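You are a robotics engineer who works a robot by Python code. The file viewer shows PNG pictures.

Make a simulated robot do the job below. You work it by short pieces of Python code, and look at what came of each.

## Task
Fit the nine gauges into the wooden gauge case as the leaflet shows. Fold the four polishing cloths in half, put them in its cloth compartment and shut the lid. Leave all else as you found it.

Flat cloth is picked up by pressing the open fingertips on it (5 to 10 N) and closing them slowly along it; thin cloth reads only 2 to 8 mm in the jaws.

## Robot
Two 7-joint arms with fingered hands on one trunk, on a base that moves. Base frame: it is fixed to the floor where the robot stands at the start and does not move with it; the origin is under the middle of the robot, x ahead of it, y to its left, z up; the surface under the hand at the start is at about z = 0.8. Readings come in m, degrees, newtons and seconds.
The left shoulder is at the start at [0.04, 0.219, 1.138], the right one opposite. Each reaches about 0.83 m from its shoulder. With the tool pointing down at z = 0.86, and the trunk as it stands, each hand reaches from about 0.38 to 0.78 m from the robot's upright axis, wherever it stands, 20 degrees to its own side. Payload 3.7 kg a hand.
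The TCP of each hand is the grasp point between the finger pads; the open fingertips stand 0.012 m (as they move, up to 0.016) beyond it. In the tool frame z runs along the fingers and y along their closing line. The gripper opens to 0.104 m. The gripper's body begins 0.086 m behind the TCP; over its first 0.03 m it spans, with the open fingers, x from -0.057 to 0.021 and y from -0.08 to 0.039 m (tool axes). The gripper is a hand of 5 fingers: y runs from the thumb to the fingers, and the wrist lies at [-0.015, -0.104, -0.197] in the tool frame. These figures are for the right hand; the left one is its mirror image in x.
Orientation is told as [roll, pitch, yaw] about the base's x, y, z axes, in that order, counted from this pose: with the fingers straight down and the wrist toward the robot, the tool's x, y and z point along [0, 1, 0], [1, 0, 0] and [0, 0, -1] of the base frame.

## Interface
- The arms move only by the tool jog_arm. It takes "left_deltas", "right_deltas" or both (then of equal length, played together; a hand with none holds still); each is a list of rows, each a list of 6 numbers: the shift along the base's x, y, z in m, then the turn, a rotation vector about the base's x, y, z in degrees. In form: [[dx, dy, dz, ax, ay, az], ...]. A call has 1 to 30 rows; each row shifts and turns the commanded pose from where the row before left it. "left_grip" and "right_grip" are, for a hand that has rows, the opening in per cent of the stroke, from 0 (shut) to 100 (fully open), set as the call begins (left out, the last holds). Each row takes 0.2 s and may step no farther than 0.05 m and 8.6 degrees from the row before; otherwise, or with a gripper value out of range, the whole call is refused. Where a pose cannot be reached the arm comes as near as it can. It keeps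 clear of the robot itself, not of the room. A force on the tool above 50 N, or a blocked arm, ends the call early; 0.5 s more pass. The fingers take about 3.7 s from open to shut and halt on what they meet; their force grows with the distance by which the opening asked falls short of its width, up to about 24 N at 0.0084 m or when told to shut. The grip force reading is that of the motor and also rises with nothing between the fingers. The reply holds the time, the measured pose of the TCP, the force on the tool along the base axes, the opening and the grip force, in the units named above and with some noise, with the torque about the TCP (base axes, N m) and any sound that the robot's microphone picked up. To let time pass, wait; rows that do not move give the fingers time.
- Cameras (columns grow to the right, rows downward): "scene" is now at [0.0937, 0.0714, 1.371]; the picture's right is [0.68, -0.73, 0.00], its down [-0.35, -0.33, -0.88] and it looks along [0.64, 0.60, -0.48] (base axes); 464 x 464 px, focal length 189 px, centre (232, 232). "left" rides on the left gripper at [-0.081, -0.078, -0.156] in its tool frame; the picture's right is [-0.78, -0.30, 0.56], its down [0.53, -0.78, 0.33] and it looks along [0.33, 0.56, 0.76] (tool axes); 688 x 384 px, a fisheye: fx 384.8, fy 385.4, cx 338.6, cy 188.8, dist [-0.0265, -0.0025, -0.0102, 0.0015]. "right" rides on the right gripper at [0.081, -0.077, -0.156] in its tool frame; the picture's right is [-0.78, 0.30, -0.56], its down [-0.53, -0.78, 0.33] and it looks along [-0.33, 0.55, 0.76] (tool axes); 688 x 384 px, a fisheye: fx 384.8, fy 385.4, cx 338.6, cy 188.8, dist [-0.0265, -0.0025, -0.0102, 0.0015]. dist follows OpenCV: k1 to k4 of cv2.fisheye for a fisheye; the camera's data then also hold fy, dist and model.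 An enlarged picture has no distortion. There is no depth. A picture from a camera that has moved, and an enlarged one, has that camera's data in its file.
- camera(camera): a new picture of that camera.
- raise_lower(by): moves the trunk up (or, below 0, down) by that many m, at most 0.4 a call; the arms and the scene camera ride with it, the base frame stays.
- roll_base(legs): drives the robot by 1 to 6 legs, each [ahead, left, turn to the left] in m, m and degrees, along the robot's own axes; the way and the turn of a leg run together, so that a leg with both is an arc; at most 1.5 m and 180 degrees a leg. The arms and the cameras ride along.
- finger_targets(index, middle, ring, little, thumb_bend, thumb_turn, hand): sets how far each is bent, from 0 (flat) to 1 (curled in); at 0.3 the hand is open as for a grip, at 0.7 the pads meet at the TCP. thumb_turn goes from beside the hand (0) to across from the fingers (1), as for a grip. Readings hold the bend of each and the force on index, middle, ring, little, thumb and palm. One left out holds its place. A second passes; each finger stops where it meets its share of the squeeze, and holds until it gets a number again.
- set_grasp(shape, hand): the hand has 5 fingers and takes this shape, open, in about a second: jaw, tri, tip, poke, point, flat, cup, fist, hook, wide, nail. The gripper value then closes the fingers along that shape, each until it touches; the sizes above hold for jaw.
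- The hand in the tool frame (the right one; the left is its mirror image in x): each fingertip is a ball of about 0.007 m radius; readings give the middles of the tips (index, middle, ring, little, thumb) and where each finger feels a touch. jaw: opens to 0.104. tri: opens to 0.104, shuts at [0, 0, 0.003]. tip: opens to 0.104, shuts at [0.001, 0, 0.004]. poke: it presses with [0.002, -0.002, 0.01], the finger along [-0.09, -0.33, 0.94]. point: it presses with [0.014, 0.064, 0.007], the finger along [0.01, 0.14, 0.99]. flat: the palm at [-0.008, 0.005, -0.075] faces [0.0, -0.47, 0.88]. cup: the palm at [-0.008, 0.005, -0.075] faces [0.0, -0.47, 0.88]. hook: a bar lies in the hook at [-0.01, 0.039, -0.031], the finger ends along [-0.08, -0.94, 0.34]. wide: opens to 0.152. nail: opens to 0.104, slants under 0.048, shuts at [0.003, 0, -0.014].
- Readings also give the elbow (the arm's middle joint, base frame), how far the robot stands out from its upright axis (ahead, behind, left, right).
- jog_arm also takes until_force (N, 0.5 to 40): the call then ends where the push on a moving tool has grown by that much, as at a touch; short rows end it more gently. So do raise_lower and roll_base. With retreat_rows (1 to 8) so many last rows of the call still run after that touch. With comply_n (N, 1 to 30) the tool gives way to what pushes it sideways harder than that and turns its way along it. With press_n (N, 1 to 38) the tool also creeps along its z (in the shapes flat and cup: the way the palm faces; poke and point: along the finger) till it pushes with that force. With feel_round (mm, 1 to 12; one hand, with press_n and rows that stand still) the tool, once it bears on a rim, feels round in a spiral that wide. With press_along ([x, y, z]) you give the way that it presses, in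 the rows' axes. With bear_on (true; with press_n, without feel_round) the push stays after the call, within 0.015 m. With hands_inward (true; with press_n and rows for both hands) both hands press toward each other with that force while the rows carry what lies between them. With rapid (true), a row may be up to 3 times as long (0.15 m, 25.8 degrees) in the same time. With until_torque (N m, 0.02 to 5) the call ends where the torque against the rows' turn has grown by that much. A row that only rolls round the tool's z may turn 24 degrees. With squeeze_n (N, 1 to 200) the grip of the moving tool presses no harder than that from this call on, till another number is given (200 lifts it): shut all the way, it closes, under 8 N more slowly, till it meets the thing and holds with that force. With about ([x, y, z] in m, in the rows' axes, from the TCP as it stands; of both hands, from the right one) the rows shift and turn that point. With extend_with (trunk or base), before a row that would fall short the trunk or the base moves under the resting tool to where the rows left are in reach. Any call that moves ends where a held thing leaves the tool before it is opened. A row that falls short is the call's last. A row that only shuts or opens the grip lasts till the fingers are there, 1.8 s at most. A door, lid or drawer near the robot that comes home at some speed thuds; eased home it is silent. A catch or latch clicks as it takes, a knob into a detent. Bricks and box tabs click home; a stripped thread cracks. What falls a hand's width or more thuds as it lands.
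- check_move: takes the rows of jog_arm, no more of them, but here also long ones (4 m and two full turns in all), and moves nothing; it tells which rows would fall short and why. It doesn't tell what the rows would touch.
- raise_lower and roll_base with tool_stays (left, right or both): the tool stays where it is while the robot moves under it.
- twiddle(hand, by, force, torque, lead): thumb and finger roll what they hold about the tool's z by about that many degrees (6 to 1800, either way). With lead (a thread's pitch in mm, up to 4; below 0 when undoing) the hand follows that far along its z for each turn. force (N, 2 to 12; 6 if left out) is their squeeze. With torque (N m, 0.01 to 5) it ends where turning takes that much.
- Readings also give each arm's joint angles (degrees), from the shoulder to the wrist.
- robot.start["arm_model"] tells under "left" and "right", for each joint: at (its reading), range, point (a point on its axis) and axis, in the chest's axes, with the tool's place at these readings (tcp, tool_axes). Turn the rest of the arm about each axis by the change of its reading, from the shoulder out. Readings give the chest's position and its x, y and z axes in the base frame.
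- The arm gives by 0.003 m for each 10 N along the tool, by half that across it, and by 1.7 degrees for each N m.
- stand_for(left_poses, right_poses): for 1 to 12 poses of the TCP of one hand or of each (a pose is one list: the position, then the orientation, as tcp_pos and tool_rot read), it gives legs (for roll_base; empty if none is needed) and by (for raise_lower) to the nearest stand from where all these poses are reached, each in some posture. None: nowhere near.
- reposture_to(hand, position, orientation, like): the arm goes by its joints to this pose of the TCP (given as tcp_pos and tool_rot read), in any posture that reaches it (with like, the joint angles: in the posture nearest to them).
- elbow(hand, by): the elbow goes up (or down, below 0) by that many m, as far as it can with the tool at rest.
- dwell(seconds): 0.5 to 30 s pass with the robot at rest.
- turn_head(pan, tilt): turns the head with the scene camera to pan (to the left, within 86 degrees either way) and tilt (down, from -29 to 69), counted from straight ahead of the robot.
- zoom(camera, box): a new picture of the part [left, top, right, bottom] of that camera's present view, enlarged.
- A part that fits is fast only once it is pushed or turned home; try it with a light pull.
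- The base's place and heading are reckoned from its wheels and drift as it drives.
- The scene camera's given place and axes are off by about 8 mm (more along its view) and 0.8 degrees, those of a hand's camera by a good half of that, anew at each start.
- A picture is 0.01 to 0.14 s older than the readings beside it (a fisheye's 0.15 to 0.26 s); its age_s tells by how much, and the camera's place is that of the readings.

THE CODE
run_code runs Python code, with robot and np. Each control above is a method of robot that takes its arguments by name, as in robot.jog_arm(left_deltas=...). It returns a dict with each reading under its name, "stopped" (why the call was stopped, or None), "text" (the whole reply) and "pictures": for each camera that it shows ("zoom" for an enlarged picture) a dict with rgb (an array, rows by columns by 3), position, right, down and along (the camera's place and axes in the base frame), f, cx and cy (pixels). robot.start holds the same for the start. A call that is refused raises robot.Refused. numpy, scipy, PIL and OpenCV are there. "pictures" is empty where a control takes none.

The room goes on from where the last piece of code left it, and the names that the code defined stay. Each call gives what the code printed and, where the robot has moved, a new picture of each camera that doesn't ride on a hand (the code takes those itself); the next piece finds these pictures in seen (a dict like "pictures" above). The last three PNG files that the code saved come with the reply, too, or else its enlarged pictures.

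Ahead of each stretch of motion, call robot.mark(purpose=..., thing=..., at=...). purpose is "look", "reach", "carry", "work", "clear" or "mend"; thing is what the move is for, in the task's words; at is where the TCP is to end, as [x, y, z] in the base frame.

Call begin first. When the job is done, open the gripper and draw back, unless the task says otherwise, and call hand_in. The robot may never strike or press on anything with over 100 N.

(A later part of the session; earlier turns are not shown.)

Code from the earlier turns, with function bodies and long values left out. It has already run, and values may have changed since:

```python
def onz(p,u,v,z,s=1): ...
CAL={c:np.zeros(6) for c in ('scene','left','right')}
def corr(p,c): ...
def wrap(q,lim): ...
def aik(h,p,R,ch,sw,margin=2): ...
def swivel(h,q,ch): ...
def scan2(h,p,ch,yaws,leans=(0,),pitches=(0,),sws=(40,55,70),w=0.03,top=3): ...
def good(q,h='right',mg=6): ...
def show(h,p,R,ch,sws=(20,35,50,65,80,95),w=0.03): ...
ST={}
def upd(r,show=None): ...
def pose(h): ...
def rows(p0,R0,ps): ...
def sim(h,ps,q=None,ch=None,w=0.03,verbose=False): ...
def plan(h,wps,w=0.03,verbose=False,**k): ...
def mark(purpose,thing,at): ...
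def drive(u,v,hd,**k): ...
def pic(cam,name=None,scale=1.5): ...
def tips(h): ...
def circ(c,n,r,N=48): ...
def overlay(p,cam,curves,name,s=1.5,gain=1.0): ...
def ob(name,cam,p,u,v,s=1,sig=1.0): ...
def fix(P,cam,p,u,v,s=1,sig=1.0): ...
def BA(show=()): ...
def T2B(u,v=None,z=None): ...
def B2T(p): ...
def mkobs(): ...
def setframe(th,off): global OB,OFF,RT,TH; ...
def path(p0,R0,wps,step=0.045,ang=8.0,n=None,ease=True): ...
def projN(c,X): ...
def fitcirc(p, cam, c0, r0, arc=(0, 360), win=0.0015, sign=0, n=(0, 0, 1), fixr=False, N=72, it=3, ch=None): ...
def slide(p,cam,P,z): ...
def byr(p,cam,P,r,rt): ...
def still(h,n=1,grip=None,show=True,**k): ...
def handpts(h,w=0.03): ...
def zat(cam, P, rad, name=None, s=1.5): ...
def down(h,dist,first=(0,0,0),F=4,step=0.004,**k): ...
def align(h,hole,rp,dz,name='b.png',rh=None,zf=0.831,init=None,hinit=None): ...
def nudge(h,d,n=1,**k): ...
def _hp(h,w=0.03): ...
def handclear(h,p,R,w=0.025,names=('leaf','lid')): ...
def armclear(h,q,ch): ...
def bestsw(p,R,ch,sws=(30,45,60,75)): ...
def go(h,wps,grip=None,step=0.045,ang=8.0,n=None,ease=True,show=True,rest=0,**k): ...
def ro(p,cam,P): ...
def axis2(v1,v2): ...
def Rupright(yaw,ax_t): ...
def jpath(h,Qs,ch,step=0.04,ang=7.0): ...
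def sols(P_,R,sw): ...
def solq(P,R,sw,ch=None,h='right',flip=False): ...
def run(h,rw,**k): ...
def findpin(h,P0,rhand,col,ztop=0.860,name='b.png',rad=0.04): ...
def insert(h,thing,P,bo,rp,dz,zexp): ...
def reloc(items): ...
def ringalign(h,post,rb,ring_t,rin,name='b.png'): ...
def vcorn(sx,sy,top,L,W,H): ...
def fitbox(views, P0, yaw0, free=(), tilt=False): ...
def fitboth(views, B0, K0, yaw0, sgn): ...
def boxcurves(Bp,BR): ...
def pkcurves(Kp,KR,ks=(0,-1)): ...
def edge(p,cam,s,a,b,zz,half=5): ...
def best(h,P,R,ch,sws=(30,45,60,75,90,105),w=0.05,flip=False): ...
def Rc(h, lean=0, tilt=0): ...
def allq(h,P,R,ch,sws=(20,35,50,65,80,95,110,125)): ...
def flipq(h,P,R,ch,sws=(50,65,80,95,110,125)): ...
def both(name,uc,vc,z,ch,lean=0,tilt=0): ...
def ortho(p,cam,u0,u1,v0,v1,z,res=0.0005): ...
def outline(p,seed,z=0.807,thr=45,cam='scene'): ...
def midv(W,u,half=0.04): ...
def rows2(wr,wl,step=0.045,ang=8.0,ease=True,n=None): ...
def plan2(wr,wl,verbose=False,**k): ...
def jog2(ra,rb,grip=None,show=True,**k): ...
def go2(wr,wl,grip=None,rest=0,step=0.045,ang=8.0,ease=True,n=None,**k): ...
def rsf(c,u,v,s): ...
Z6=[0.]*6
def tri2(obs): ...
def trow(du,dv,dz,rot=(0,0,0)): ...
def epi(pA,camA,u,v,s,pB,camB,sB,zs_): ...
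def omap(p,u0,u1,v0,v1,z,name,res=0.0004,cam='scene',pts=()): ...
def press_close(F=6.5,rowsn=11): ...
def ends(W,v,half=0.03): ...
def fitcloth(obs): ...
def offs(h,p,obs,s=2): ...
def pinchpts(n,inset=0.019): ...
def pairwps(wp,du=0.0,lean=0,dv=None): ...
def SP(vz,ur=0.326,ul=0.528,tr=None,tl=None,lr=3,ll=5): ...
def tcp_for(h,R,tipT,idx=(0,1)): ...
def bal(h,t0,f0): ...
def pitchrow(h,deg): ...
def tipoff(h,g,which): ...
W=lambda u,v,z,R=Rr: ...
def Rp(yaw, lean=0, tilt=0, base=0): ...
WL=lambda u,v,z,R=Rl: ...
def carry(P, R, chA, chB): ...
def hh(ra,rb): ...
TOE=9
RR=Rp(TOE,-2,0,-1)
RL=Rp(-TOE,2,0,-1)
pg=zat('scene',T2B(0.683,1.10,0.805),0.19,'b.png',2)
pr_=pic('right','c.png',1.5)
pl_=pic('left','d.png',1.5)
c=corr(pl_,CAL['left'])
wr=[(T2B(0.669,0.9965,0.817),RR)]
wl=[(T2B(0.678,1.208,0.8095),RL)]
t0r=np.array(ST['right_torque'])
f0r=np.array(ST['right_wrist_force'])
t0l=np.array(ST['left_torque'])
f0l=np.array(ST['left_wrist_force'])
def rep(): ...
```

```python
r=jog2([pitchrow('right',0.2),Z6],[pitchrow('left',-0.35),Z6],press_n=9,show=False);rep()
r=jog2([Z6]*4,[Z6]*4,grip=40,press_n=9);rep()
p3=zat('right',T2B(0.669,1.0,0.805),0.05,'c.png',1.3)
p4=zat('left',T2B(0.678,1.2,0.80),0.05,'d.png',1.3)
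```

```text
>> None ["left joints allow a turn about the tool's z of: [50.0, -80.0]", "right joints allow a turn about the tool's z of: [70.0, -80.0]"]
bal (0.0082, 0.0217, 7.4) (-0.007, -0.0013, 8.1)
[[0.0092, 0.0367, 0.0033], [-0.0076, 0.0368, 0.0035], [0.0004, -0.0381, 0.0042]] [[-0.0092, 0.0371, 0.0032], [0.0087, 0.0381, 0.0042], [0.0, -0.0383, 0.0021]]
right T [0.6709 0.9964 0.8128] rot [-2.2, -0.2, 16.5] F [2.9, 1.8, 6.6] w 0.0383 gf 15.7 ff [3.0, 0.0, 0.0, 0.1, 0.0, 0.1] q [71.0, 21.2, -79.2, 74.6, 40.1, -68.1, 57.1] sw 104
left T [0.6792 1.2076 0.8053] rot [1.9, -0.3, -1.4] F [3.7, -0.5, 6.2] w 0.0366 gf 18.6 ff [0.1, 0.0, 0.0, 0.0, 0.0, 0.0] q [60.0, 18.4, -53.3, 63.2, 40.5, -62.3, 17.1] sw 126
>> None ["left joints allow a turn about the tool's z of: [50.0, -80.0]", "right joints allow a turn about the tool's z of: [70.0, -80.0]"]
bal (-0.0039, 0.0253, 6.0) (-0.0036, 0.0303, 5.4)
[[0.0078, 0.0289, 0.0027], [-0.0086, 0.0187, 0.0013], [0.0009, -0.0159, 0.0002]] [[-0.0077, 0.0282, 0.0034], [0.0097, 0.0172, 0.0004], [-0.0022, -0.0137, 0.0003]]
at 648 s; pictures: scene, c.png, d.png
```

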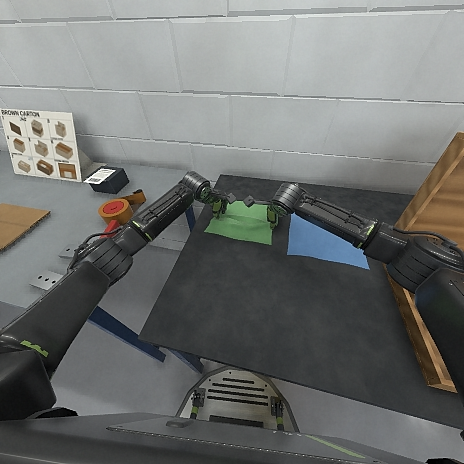

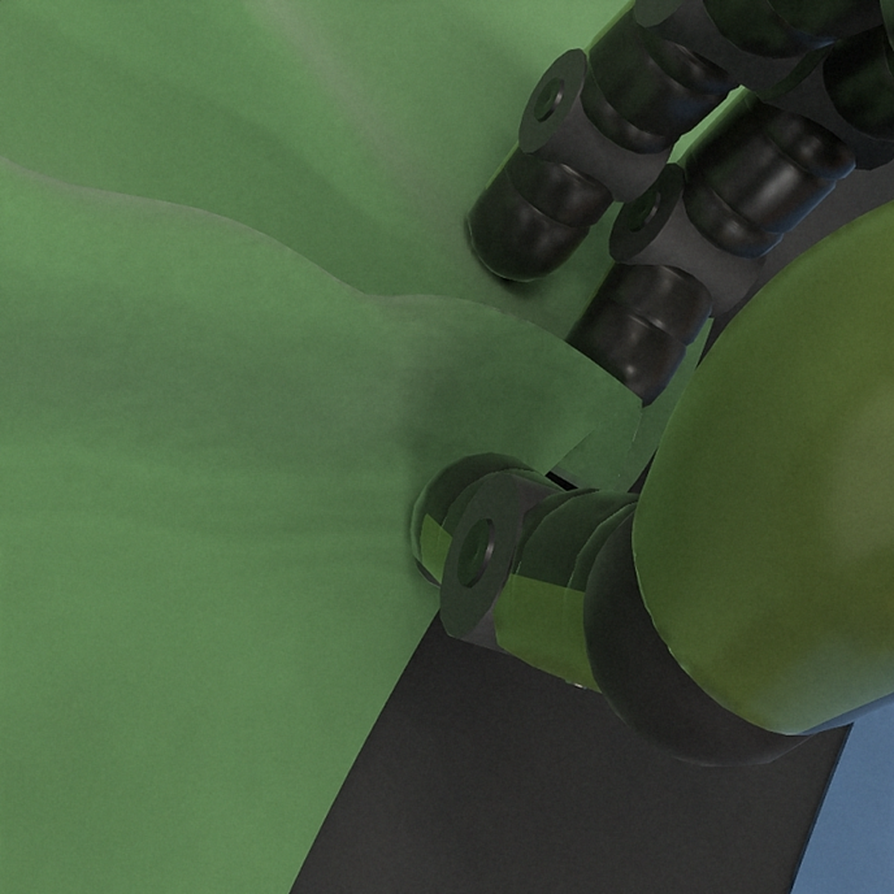

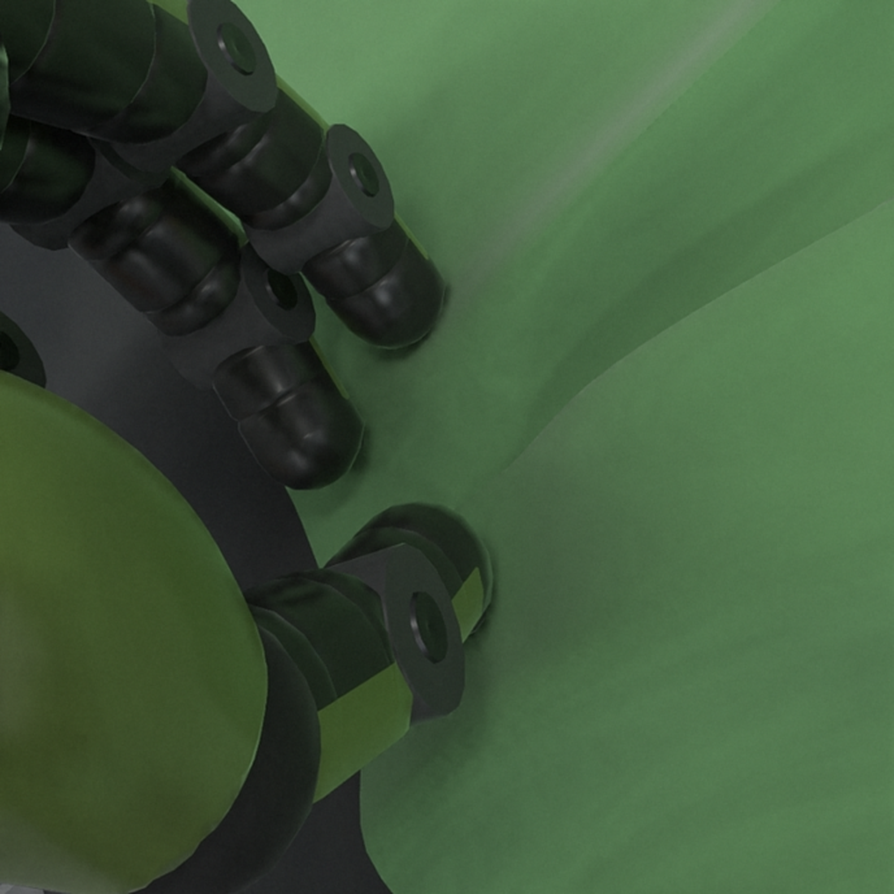

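```python
r=jog2([Z6]*4,[Z6]*4,grip=20,press_n=8);rep()
p3=zat('right',T2B(0.669,1.0,0.805),0.05,'c.png',1.3)
p4=zat('left',T2B(0.678,1.2,0.80),0.05,'d.png',1.3)
p5=zat('right',T2B(0.68,1.19,0.805),0.07,'b.png',1.3)
```

```text
right T [0.6716 0.9966 0.8139] rot [-2.0, -0.2, 16.5] F [3.1, 0.6, 7.5] w 0.0211 gf 0.2 ff [1.2, 0.0, 0.1, 0.1, 0.1, 0.0] q [71.1, 21.3, -79.0, 74.8, 40.1, -68.2, 57.2] sw 104
left T [0.6806 1.207  0.8063] rot [1.9, -0.3, -1.5] F [4.1, -0.5, 7.3] w 0.0208 gf 0.1 ff [0.1, 0.0, 0.1, 0.0, 0.0, 0.1] q [60.2, 18.4, -53.2, 63.2, 40.5, -62.4, 17.1] sw 126
>> None ["left joints allow a turn about the tool's z of: [50.0, -80.0]", "right joints allow a turn about the tool's z of: [70.0, -80.0]"]
bal (0.0067, 0.0248, 6.9) (-0.0038, -0.003, 6.5)
[[0.0094, 0.0217, 0.0043], [-0.009, 0.0121, 0.0033], [-0.0001, -0.0182, 0.0035]] [[-0.0086, 0.0163, 0.0035], [0.0094, 0.0165, 0.0035], [0.0007, -0.016, 0.002]]
at 650 s; pictures: scene, c.png, d.png, b.png
```

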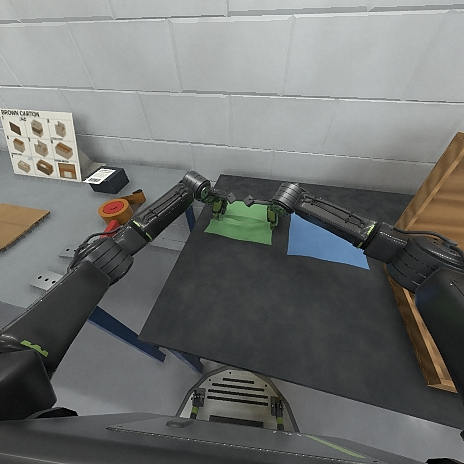

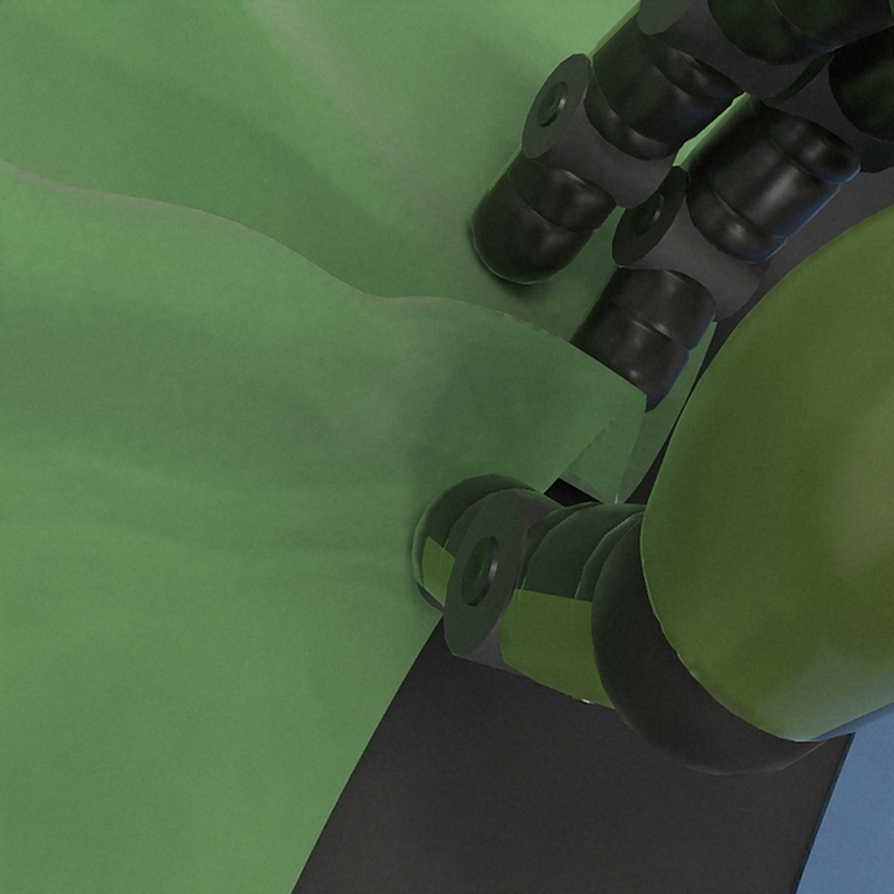

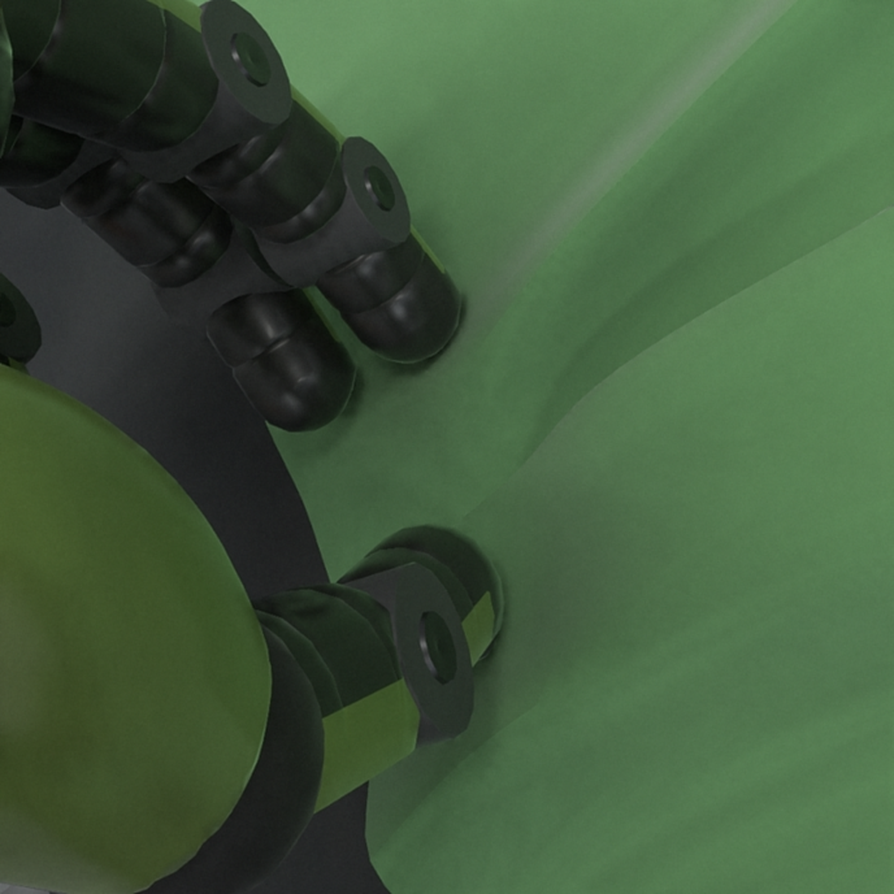

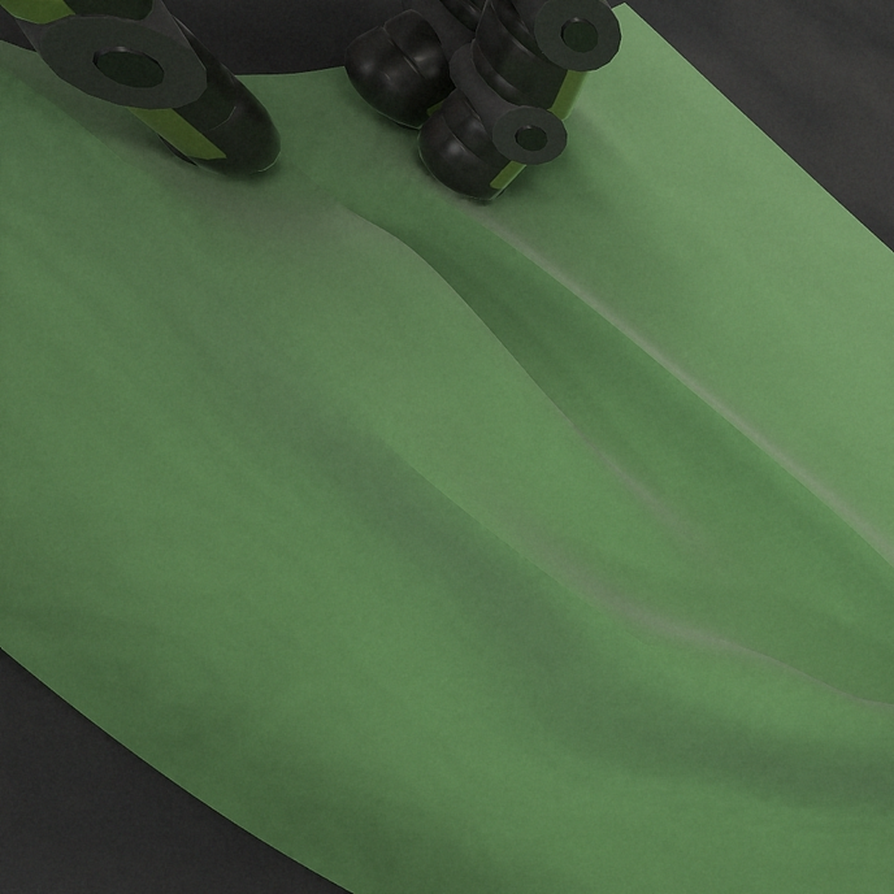

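```python
r=upd(robot.jog_arm(right_deltas=[Z6]*6,right_grip=0.0,press_n=7),'r');rep()
p3=zat('right',T2B(0.669,1.0,0.805),0.05,'c.png',1.3)
```

```text
right T [0.6705 0.9967 0.8134] rot [-2.0, 0.1, 16.6] F [0.8, -0.3, 7.3] w 0.0056 gf 20.4 ff [0.0, 0.1, 0.1, 0.0, 0.0, 0.0] q [71.1, 21.2, -79.0, 74.7, 40.4, -68.4, 56.9] sw 104
>> None ["right joints allow a turn about the tool's z of: [70.0, -80.0]"]
bal (0.0094, 0.0115, 6.7) (-0.0016, -0.0203, 6.8)
[[0.0078, 0.0106, 0.0037], [-0.0087, 0.0032, 0.002], [0.0036, -0.004, 0.0]] [[-0.0089, 0.0178, 0.0037], [0.0094, 0.0165, 0.0035], [0.0003, -0.0183, 0.0028]]
at 653 s; pictures: scene, c.png
```

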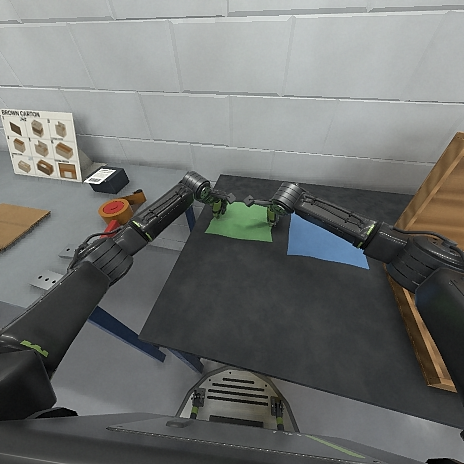

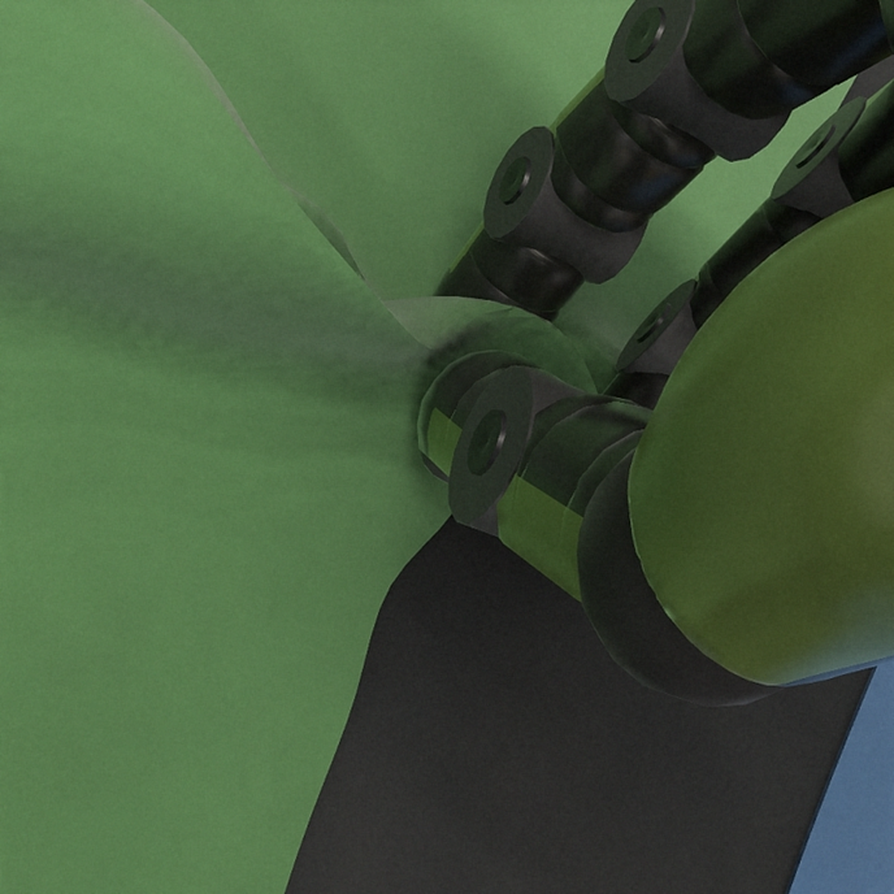

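```python
r=upd(robot.jog_arm(right_deltas=[trow(0,0.0005,0.006),trow(0,0.001,0.012),trow(0,0.0015,0.012)]),'rl');rep()
p4=zat('left',T2B(0.678,1.2,0.80),0.05,'d.png',1.3)
p5=zat('right',T2B(0.68,1.17,0.805),0.09,'b.png',1.3)
pg=zat('scene',T2B(0.67,1.10,0.82),0.19,'a.png',2)
```

```text
right T [0.6688 0.9992 0.8389] rot [-2.1, 0.6, 16.5] F [-0.4, -0.4, 0.3] w 0.0036 gf 20.4 ff [0.0, 0.0, 0.0, 0.1, 0.1, 0.0] q [73.1, 21.2, -77.6, 76.1, 42.4, -71.7, 55.9] sw 104
left T [0.6799 1.2079 0.806 ] rot [1.9, -0.2, -1.5] F [2.1, 0.3, 7.7] w 0.0188 gf 0.2 ff [0.0, 0.0, 0.0, 0.0, 0.1, 0.0] q [60.1, 18.5, -53.2, 63.3, 40.5, -62.5, 17.1] sw 126
>> None ["right joints allow a turn about the tool's z of: [70.0, -80.0]"]
bal (-0.0175, -0.067, -0.3) (-0.0016, 0.0043, 6.9)
[[0.0093, 0.011, 0.0037], [-0.0119, -0.002, 0.0015], [0.0054, -0.0044, -0.0006]] [[-0.0091, 0.0172, 0.0047], [0.0093, 0.0152, 0.0033], [0.0006, -0.0138, 0.0025]]
at 654 s; pictures: scene, d.png, b.png, a.png
```

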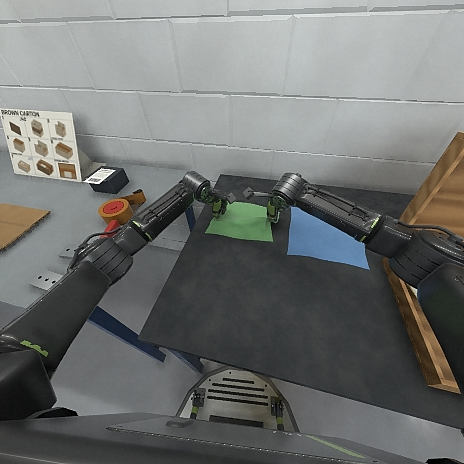

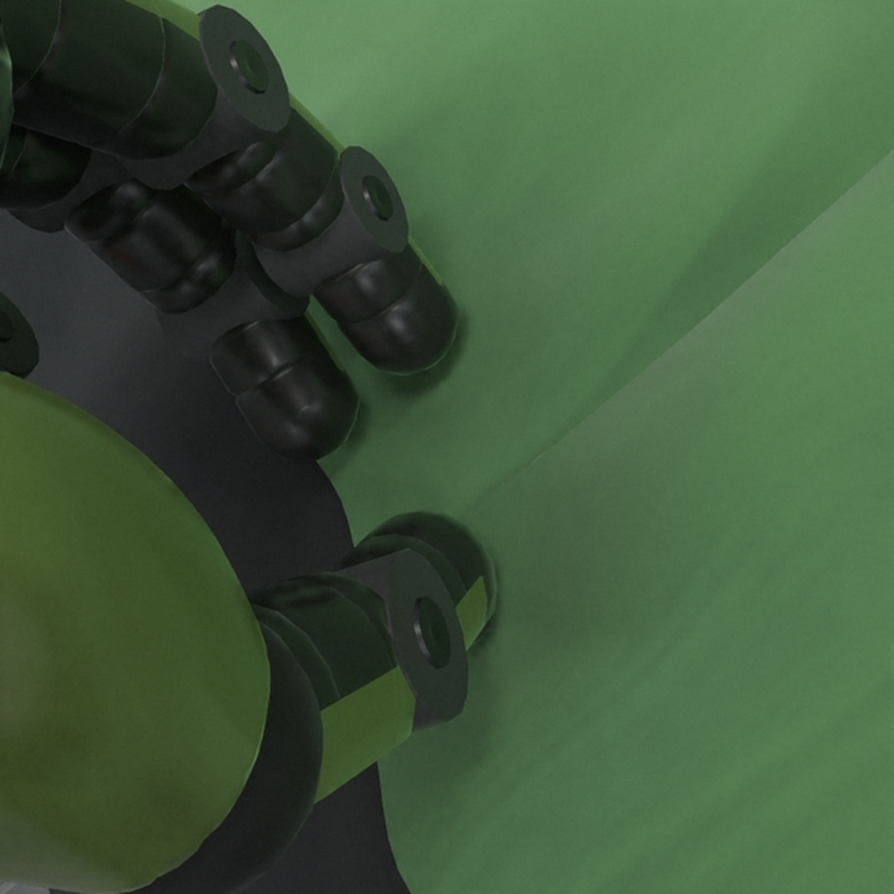

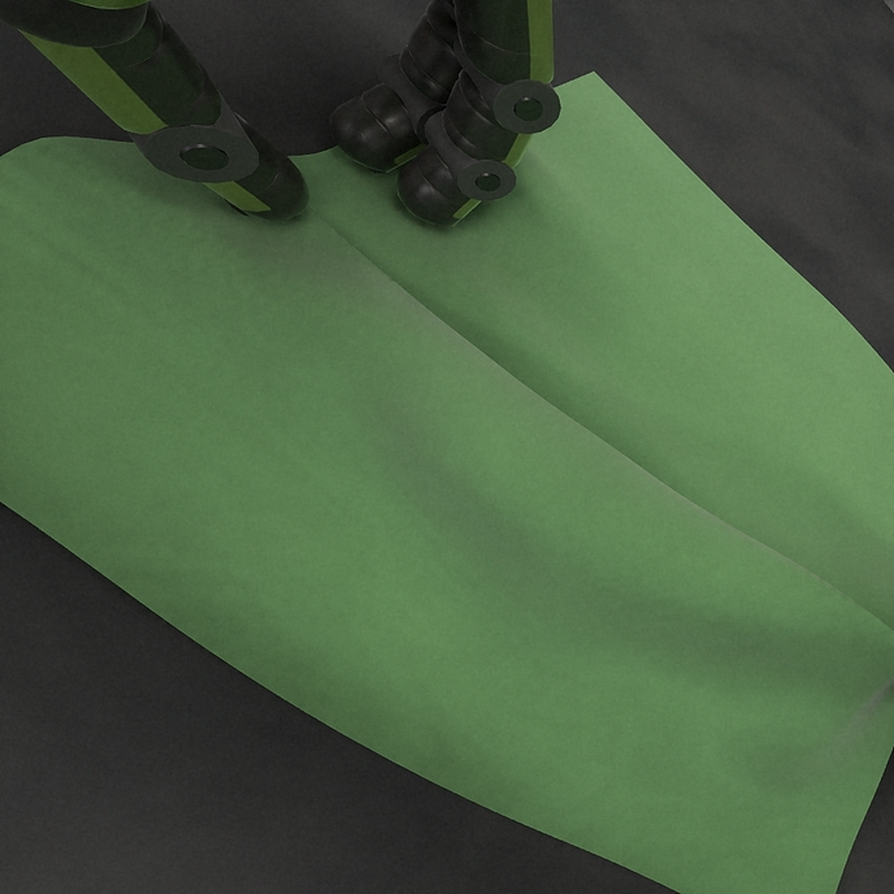

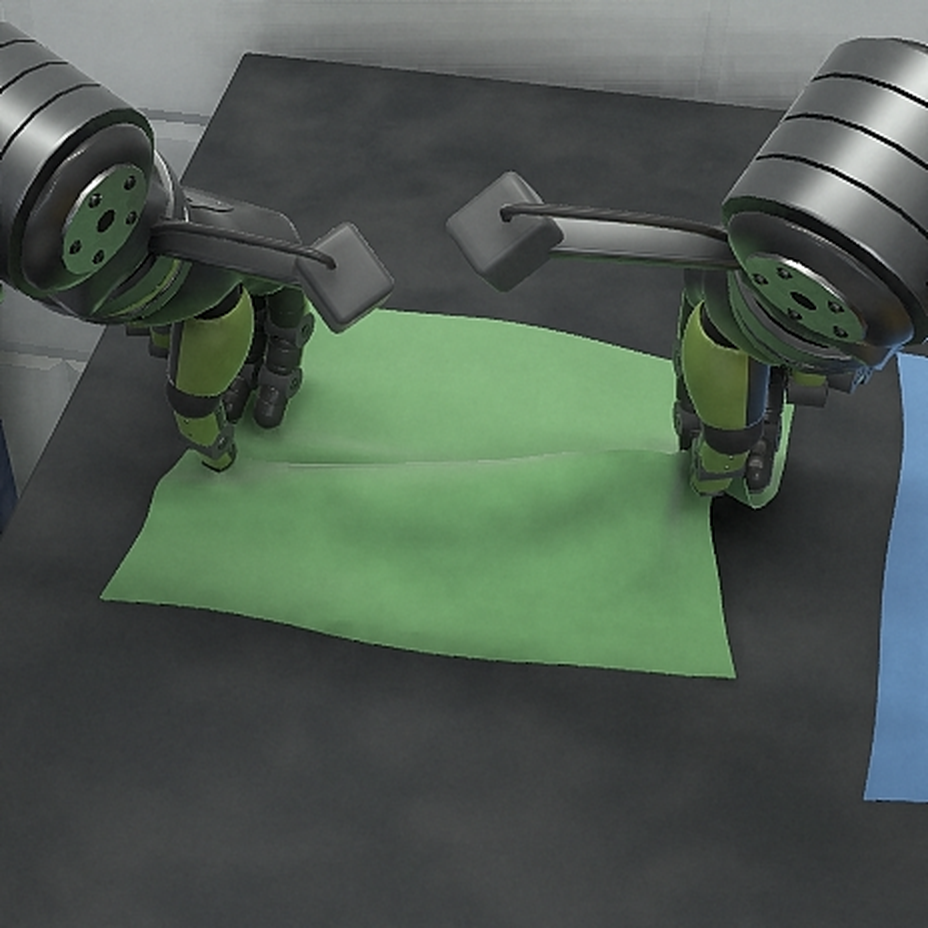

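```python
omap(pg,0.54,0.82,0.94,1.26,0.806,'a.png')
c=corr(p5,CAL['right'])
E=[B2T(onz(c,x,y,0.803,1.3)) for x,y in [(0,152),(40,137),(130,142),(290,155),(335,147),(555,85),(595,72)]];print(np.round(E,4))
print('ridge',[B2T(onz(c,x,y,0.808,1.3)).round(3) for x,y in [(320,215),(400,285),(500,370)]])
p6=zat('left',T2B(0.63,1.2,0.80),0.08,'d.png',1.3)
```

```text
[[0.639  1.2349 0.803 ]
 [0.6467 1.2362 0.803 ]
 [0.6585 1.2313 0.803 ]
 [0.6827 1.2198 0.803 ]
 [0.6933 1.2188 0.803 ]
 [0.7682 1.2195 0.803 ]
 [0.7868 1.2202 0.803 ]]
ridge [array([0.672, 1.201, 0.808]), array([0.671, 1.179, 0.808]), array([0.671, 1.15 , 0.808])]
at 654 s; pictures: a.png, d.png
```

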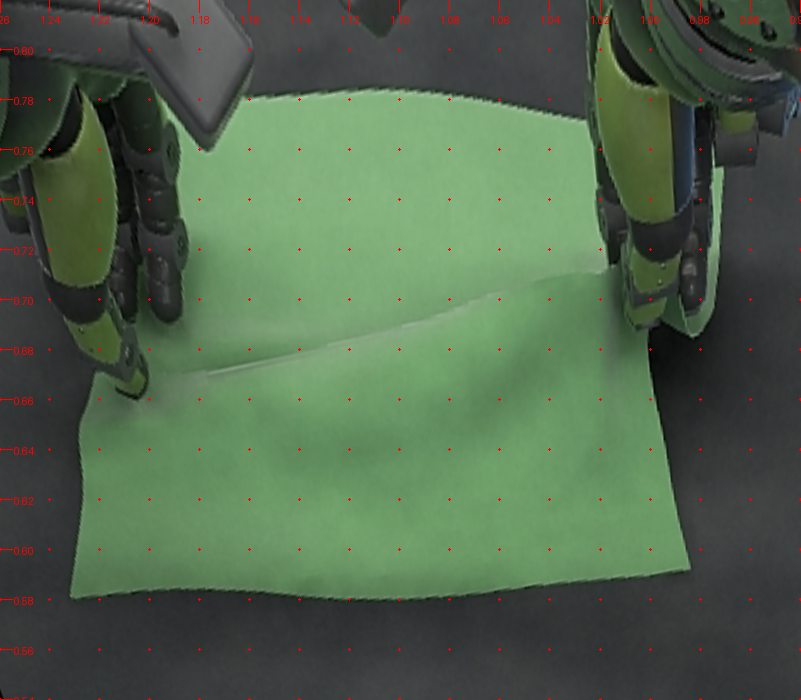

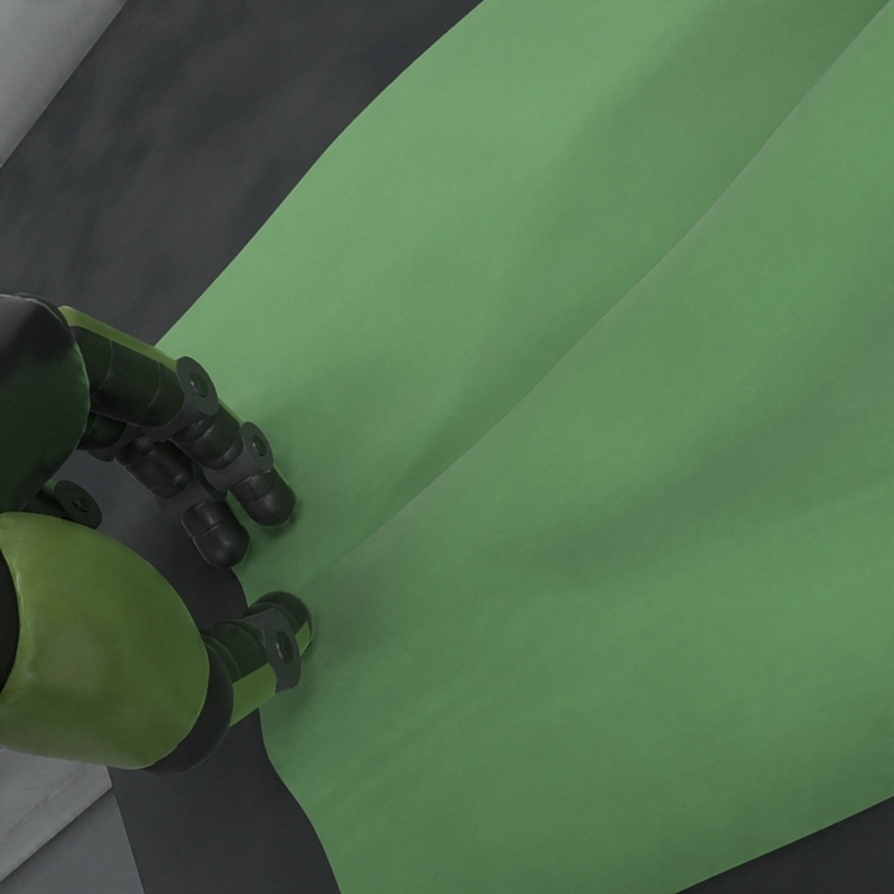

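```python
r=upd(robot.jog_arm(left_deltas=[Z6]*9,left_grip=70.0,press_n=7),'rl');rep()
p4=zat('left',T2B(0.678,1.2,0.80),0.07,'d.png',1.3)
p5=zat('right',T2B(0.68,1.17,0.805),0.09,'b.png',1.3)
pg=zat('scene',T2B(0.67,1.10,0.82),0.19,None,2);omap(pg,0.54,0.82,0.94,1.26,0.806,'a.png')
```

```text
right T [0.6689 0.9989 0.8388] rot [-2.1, 0.6, 16.5] F [-0.6, -0.3, 0.3] w 0.0036 gf 20.0 ff [0.0, 0.0, 0.0, 0.1, 0.1, 0.1] q [73.1, 21.3, -77.6, 76.1, 42.4, -71.7, 55.9] sw 104
left T [0.6802 1.2077 0.8059] rot [1.9, -0.5, -1.4] F [2.9, 0.5, 6.6] w 0.0459 gf 0.4 ff [0.1, 0.0, 0.1, 0.0, 0.0, 0.0] q [59.9, 18.6, -53.2, 63.7, 40.3, -62.3, 17.4] sw 126
>> None ["left joints allow a turn about the tool's z of: [50.0, -80.0]"]
bal (0.0376, -0.1253, -0.3) (-0.0069, 0.0263, 5.8)
[[0.0093, 0.011, 0.0037], [-0.0119, -0.002, 0.0015], [0.0054, -0.0044, -0.0006]] [[-0.0082, 0.0303, 0.0038], [0.0089, 0.0306, 0.0032], [0.0001, -0.0275, 0.002]]
at 657 s; pictures: scene, d.png, b.png, a.png
```

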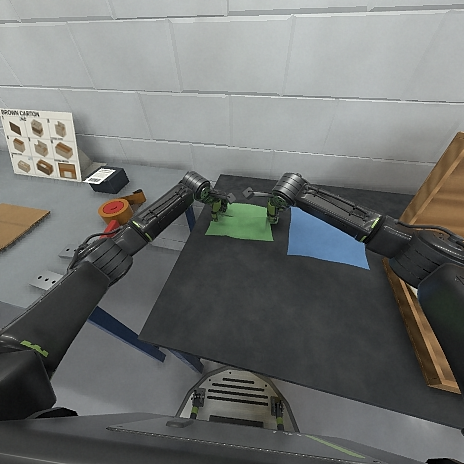

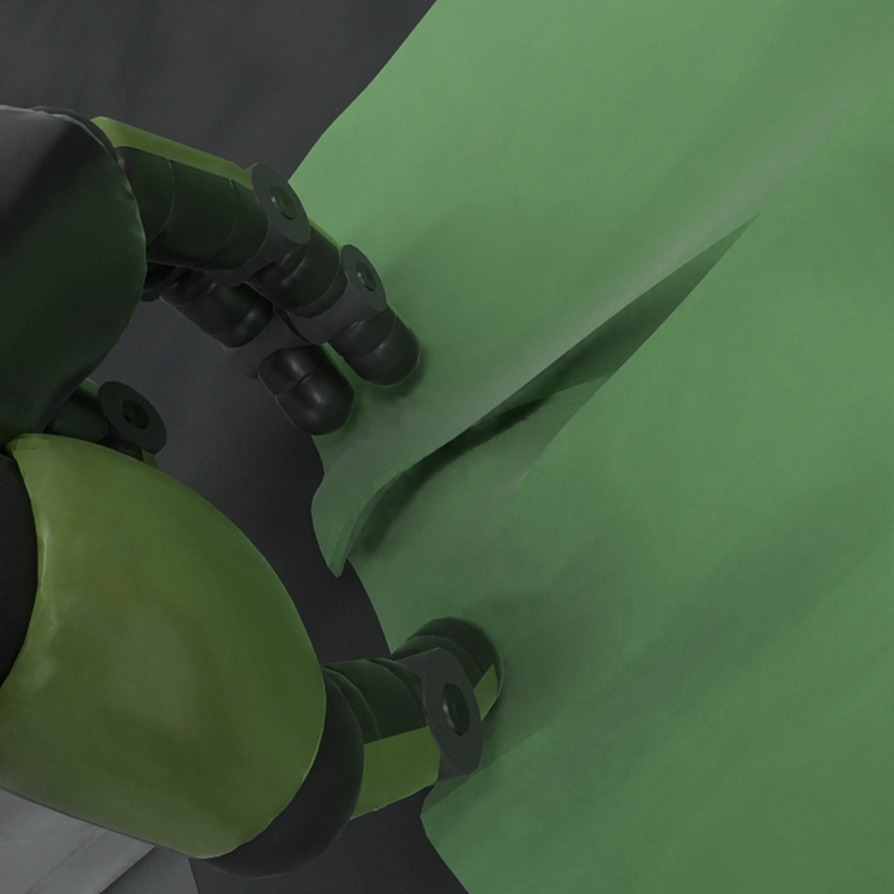

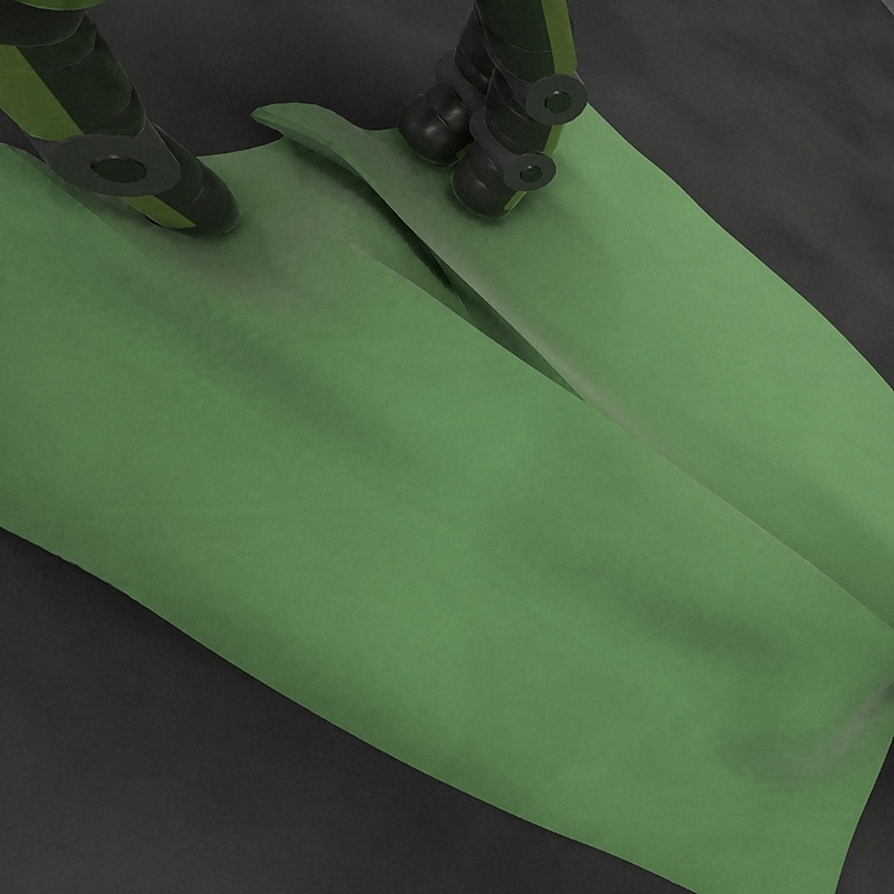

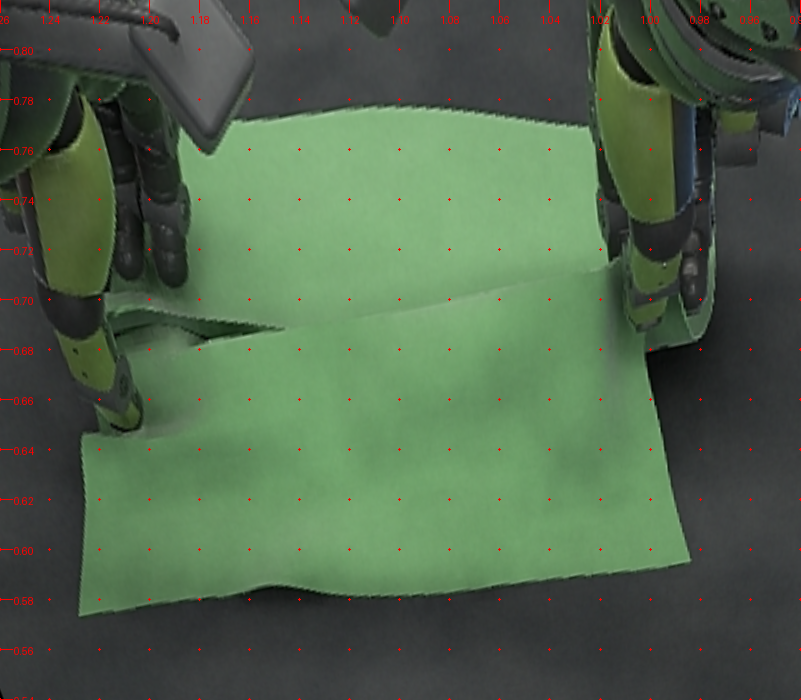

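```python
c=corr(p4,CAL['left'])
for n,x,y,z in [('far edge',290,180,0.797),('far edge',435,0,0.797),('edge',312,437,0.797),('edge',325,470,0.80),('edge',350,565,0.797),('edge',390,650,0.797),('kink',422,818,0.797),('edge',468,892,0.797),('crest',337,575,0.812),('crest',450,440,0.812),('under',450,450,0.798)]: print('L',n,B2T(onz(c,x,y,z,1.3)))
print(tri2([(p4,'left',337,575,1.3),(p5,'right',252,115,1.3)]))
c=corr(p5,CAL['right']);print(B2T(onz(c,590,103,0.803,1.3)),B2T(onz(c,395,130,0.803,1.3)),B2T(onz(c,205,155,0.803,1.3)))
print([B2T(t).round(4) for t in tips('left')[[0,1,4]]])
pl_=pic('left','d.png',1.5)
```

```text
L far edge [0.7638 1.1945 0.797 ]
L far edge [0.7708 1.1417 0.797 ]
L edge [0.7045 1.2199 0.797 ]
L edge [0.6943 1.219  0.8   ]
L edge [0.6765 1.2249 0.797 ]
L edge [0.6585 1.225  0.797 ]
L kink [0.6327 1.2333 0.797 ]
L edge [0.62   1.2312 0.797 ]
L crest [0.6687 1.2197 0.812 ]
L crest [0.6739 1.1891 0.812 ]
L under [0.6804 1.1951 0.798 ]
(array([0.6767, 1.2258, 0.8041]), np.float64(20.6))
[0.7737 1.2105 0.803 ] [0.7104 1.2185 0.803 ] [0.6677 1.2242 0.803 ]
[array([0.7087, 1.1946, 0.8021]), array([0.7119, 1.2113, 0.8033]), array([0.6532, 1.2126, 0.8037])]
at 657 s; pictures: d.png
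```

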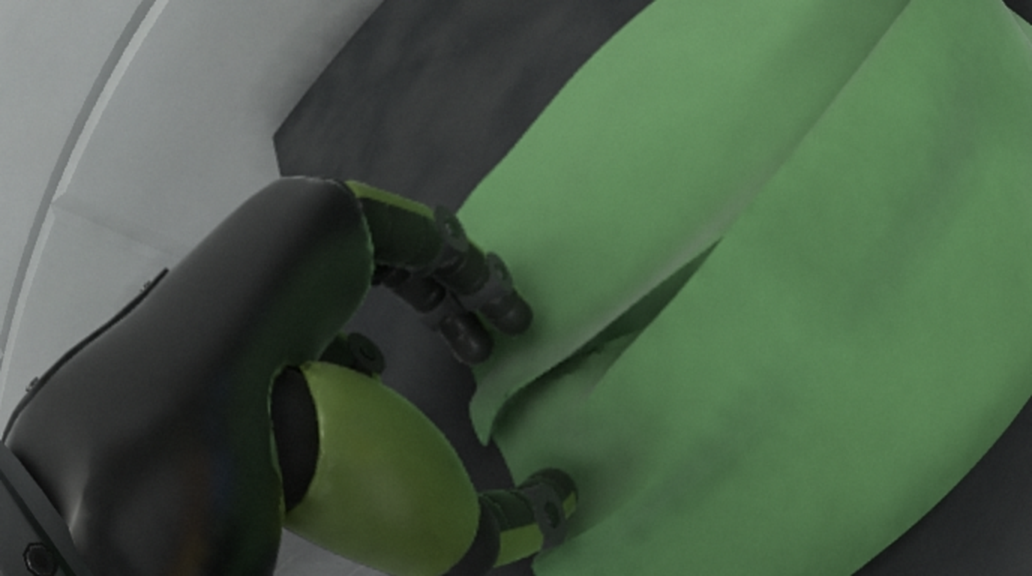

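```python
ab=np.mean(tips('left')[:2],0)-pose('left')[0]
mark('mend','green polishing cloth',T2B(0.72,1.208,0.812))
rw=[pitchrow('left',4),pitchrow('left',5)]+[trow(0.006,0.0002,0)]*7
r=upd(robot.jog_arm(left_deltas=rw,about=[float(x) for x in ab],left_grip=46.0,press_n=4.5,press_along=[0,0,-1]),'rl');rep()
print([B2T(t).round(4) for t in tips('left')[[0,1,4]]])
p4=zat('left',T2B(0.69,1.2,0.80),0.09,'d.png',1.3)
p5=zat('right',T2B(0.70,1.17,0.805),0.11,'b.png',1.3)
pg=zat('scene',T2B(0.69,1.10,0.82),0.19,None,2);omap(pg,0.54,0.84,0.94,1.26,0.806,'a.png')
```

```text
right T [0.6689 0.9984 0.8387] rot [-2.1, 0.6, 16.5] F [-0.4, -0.5, 0.3] w 0.0036 gf 20.2 ff [0.0, 0.0, 0.0, 0.0, 0.0, 0.0] q [73.1, 21.2, -77.6, 76.1, 42.4, -71.7, 55.9] sw 104
left T [0.7227 1.2093 0.808 ] rot [1.7, 9.0, -1.4] F [-2.1, 0.1, 5.0] w 0.0482 gf 0.0 ff [0.0, 0.1, 0.1, 0.1, 0.0, 0.0] q [77.7, -3.1, -49.9, 10.0, 50.0, -56.2, -7.8] sw 132
>> None ["left joints allow a turn about the tool's z of: [0.0, -30.0]"]
bal (-0.0914, -0.0568, -0.3) (-0.0036, 0.0238, 3.8)
[[0.0093, 0.011, 0.0037], [-0.0119, -0.002, 0.0015], [0.0054, -0.0044, -0.0006]] [[-0.0085, 0.0321, 0.0044], [0.0088, 0.0308, 0.0043], [-0.0004, -0.032, 0.0032]]
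[array([0.7518, 1.1957, 0.7984]), array([0.7536, 1.2129, 0.7992]), array([0.691 , 1.2145, 0.8098])]
at 659 s; pictures: scene, d.png, b.png, a.png
```

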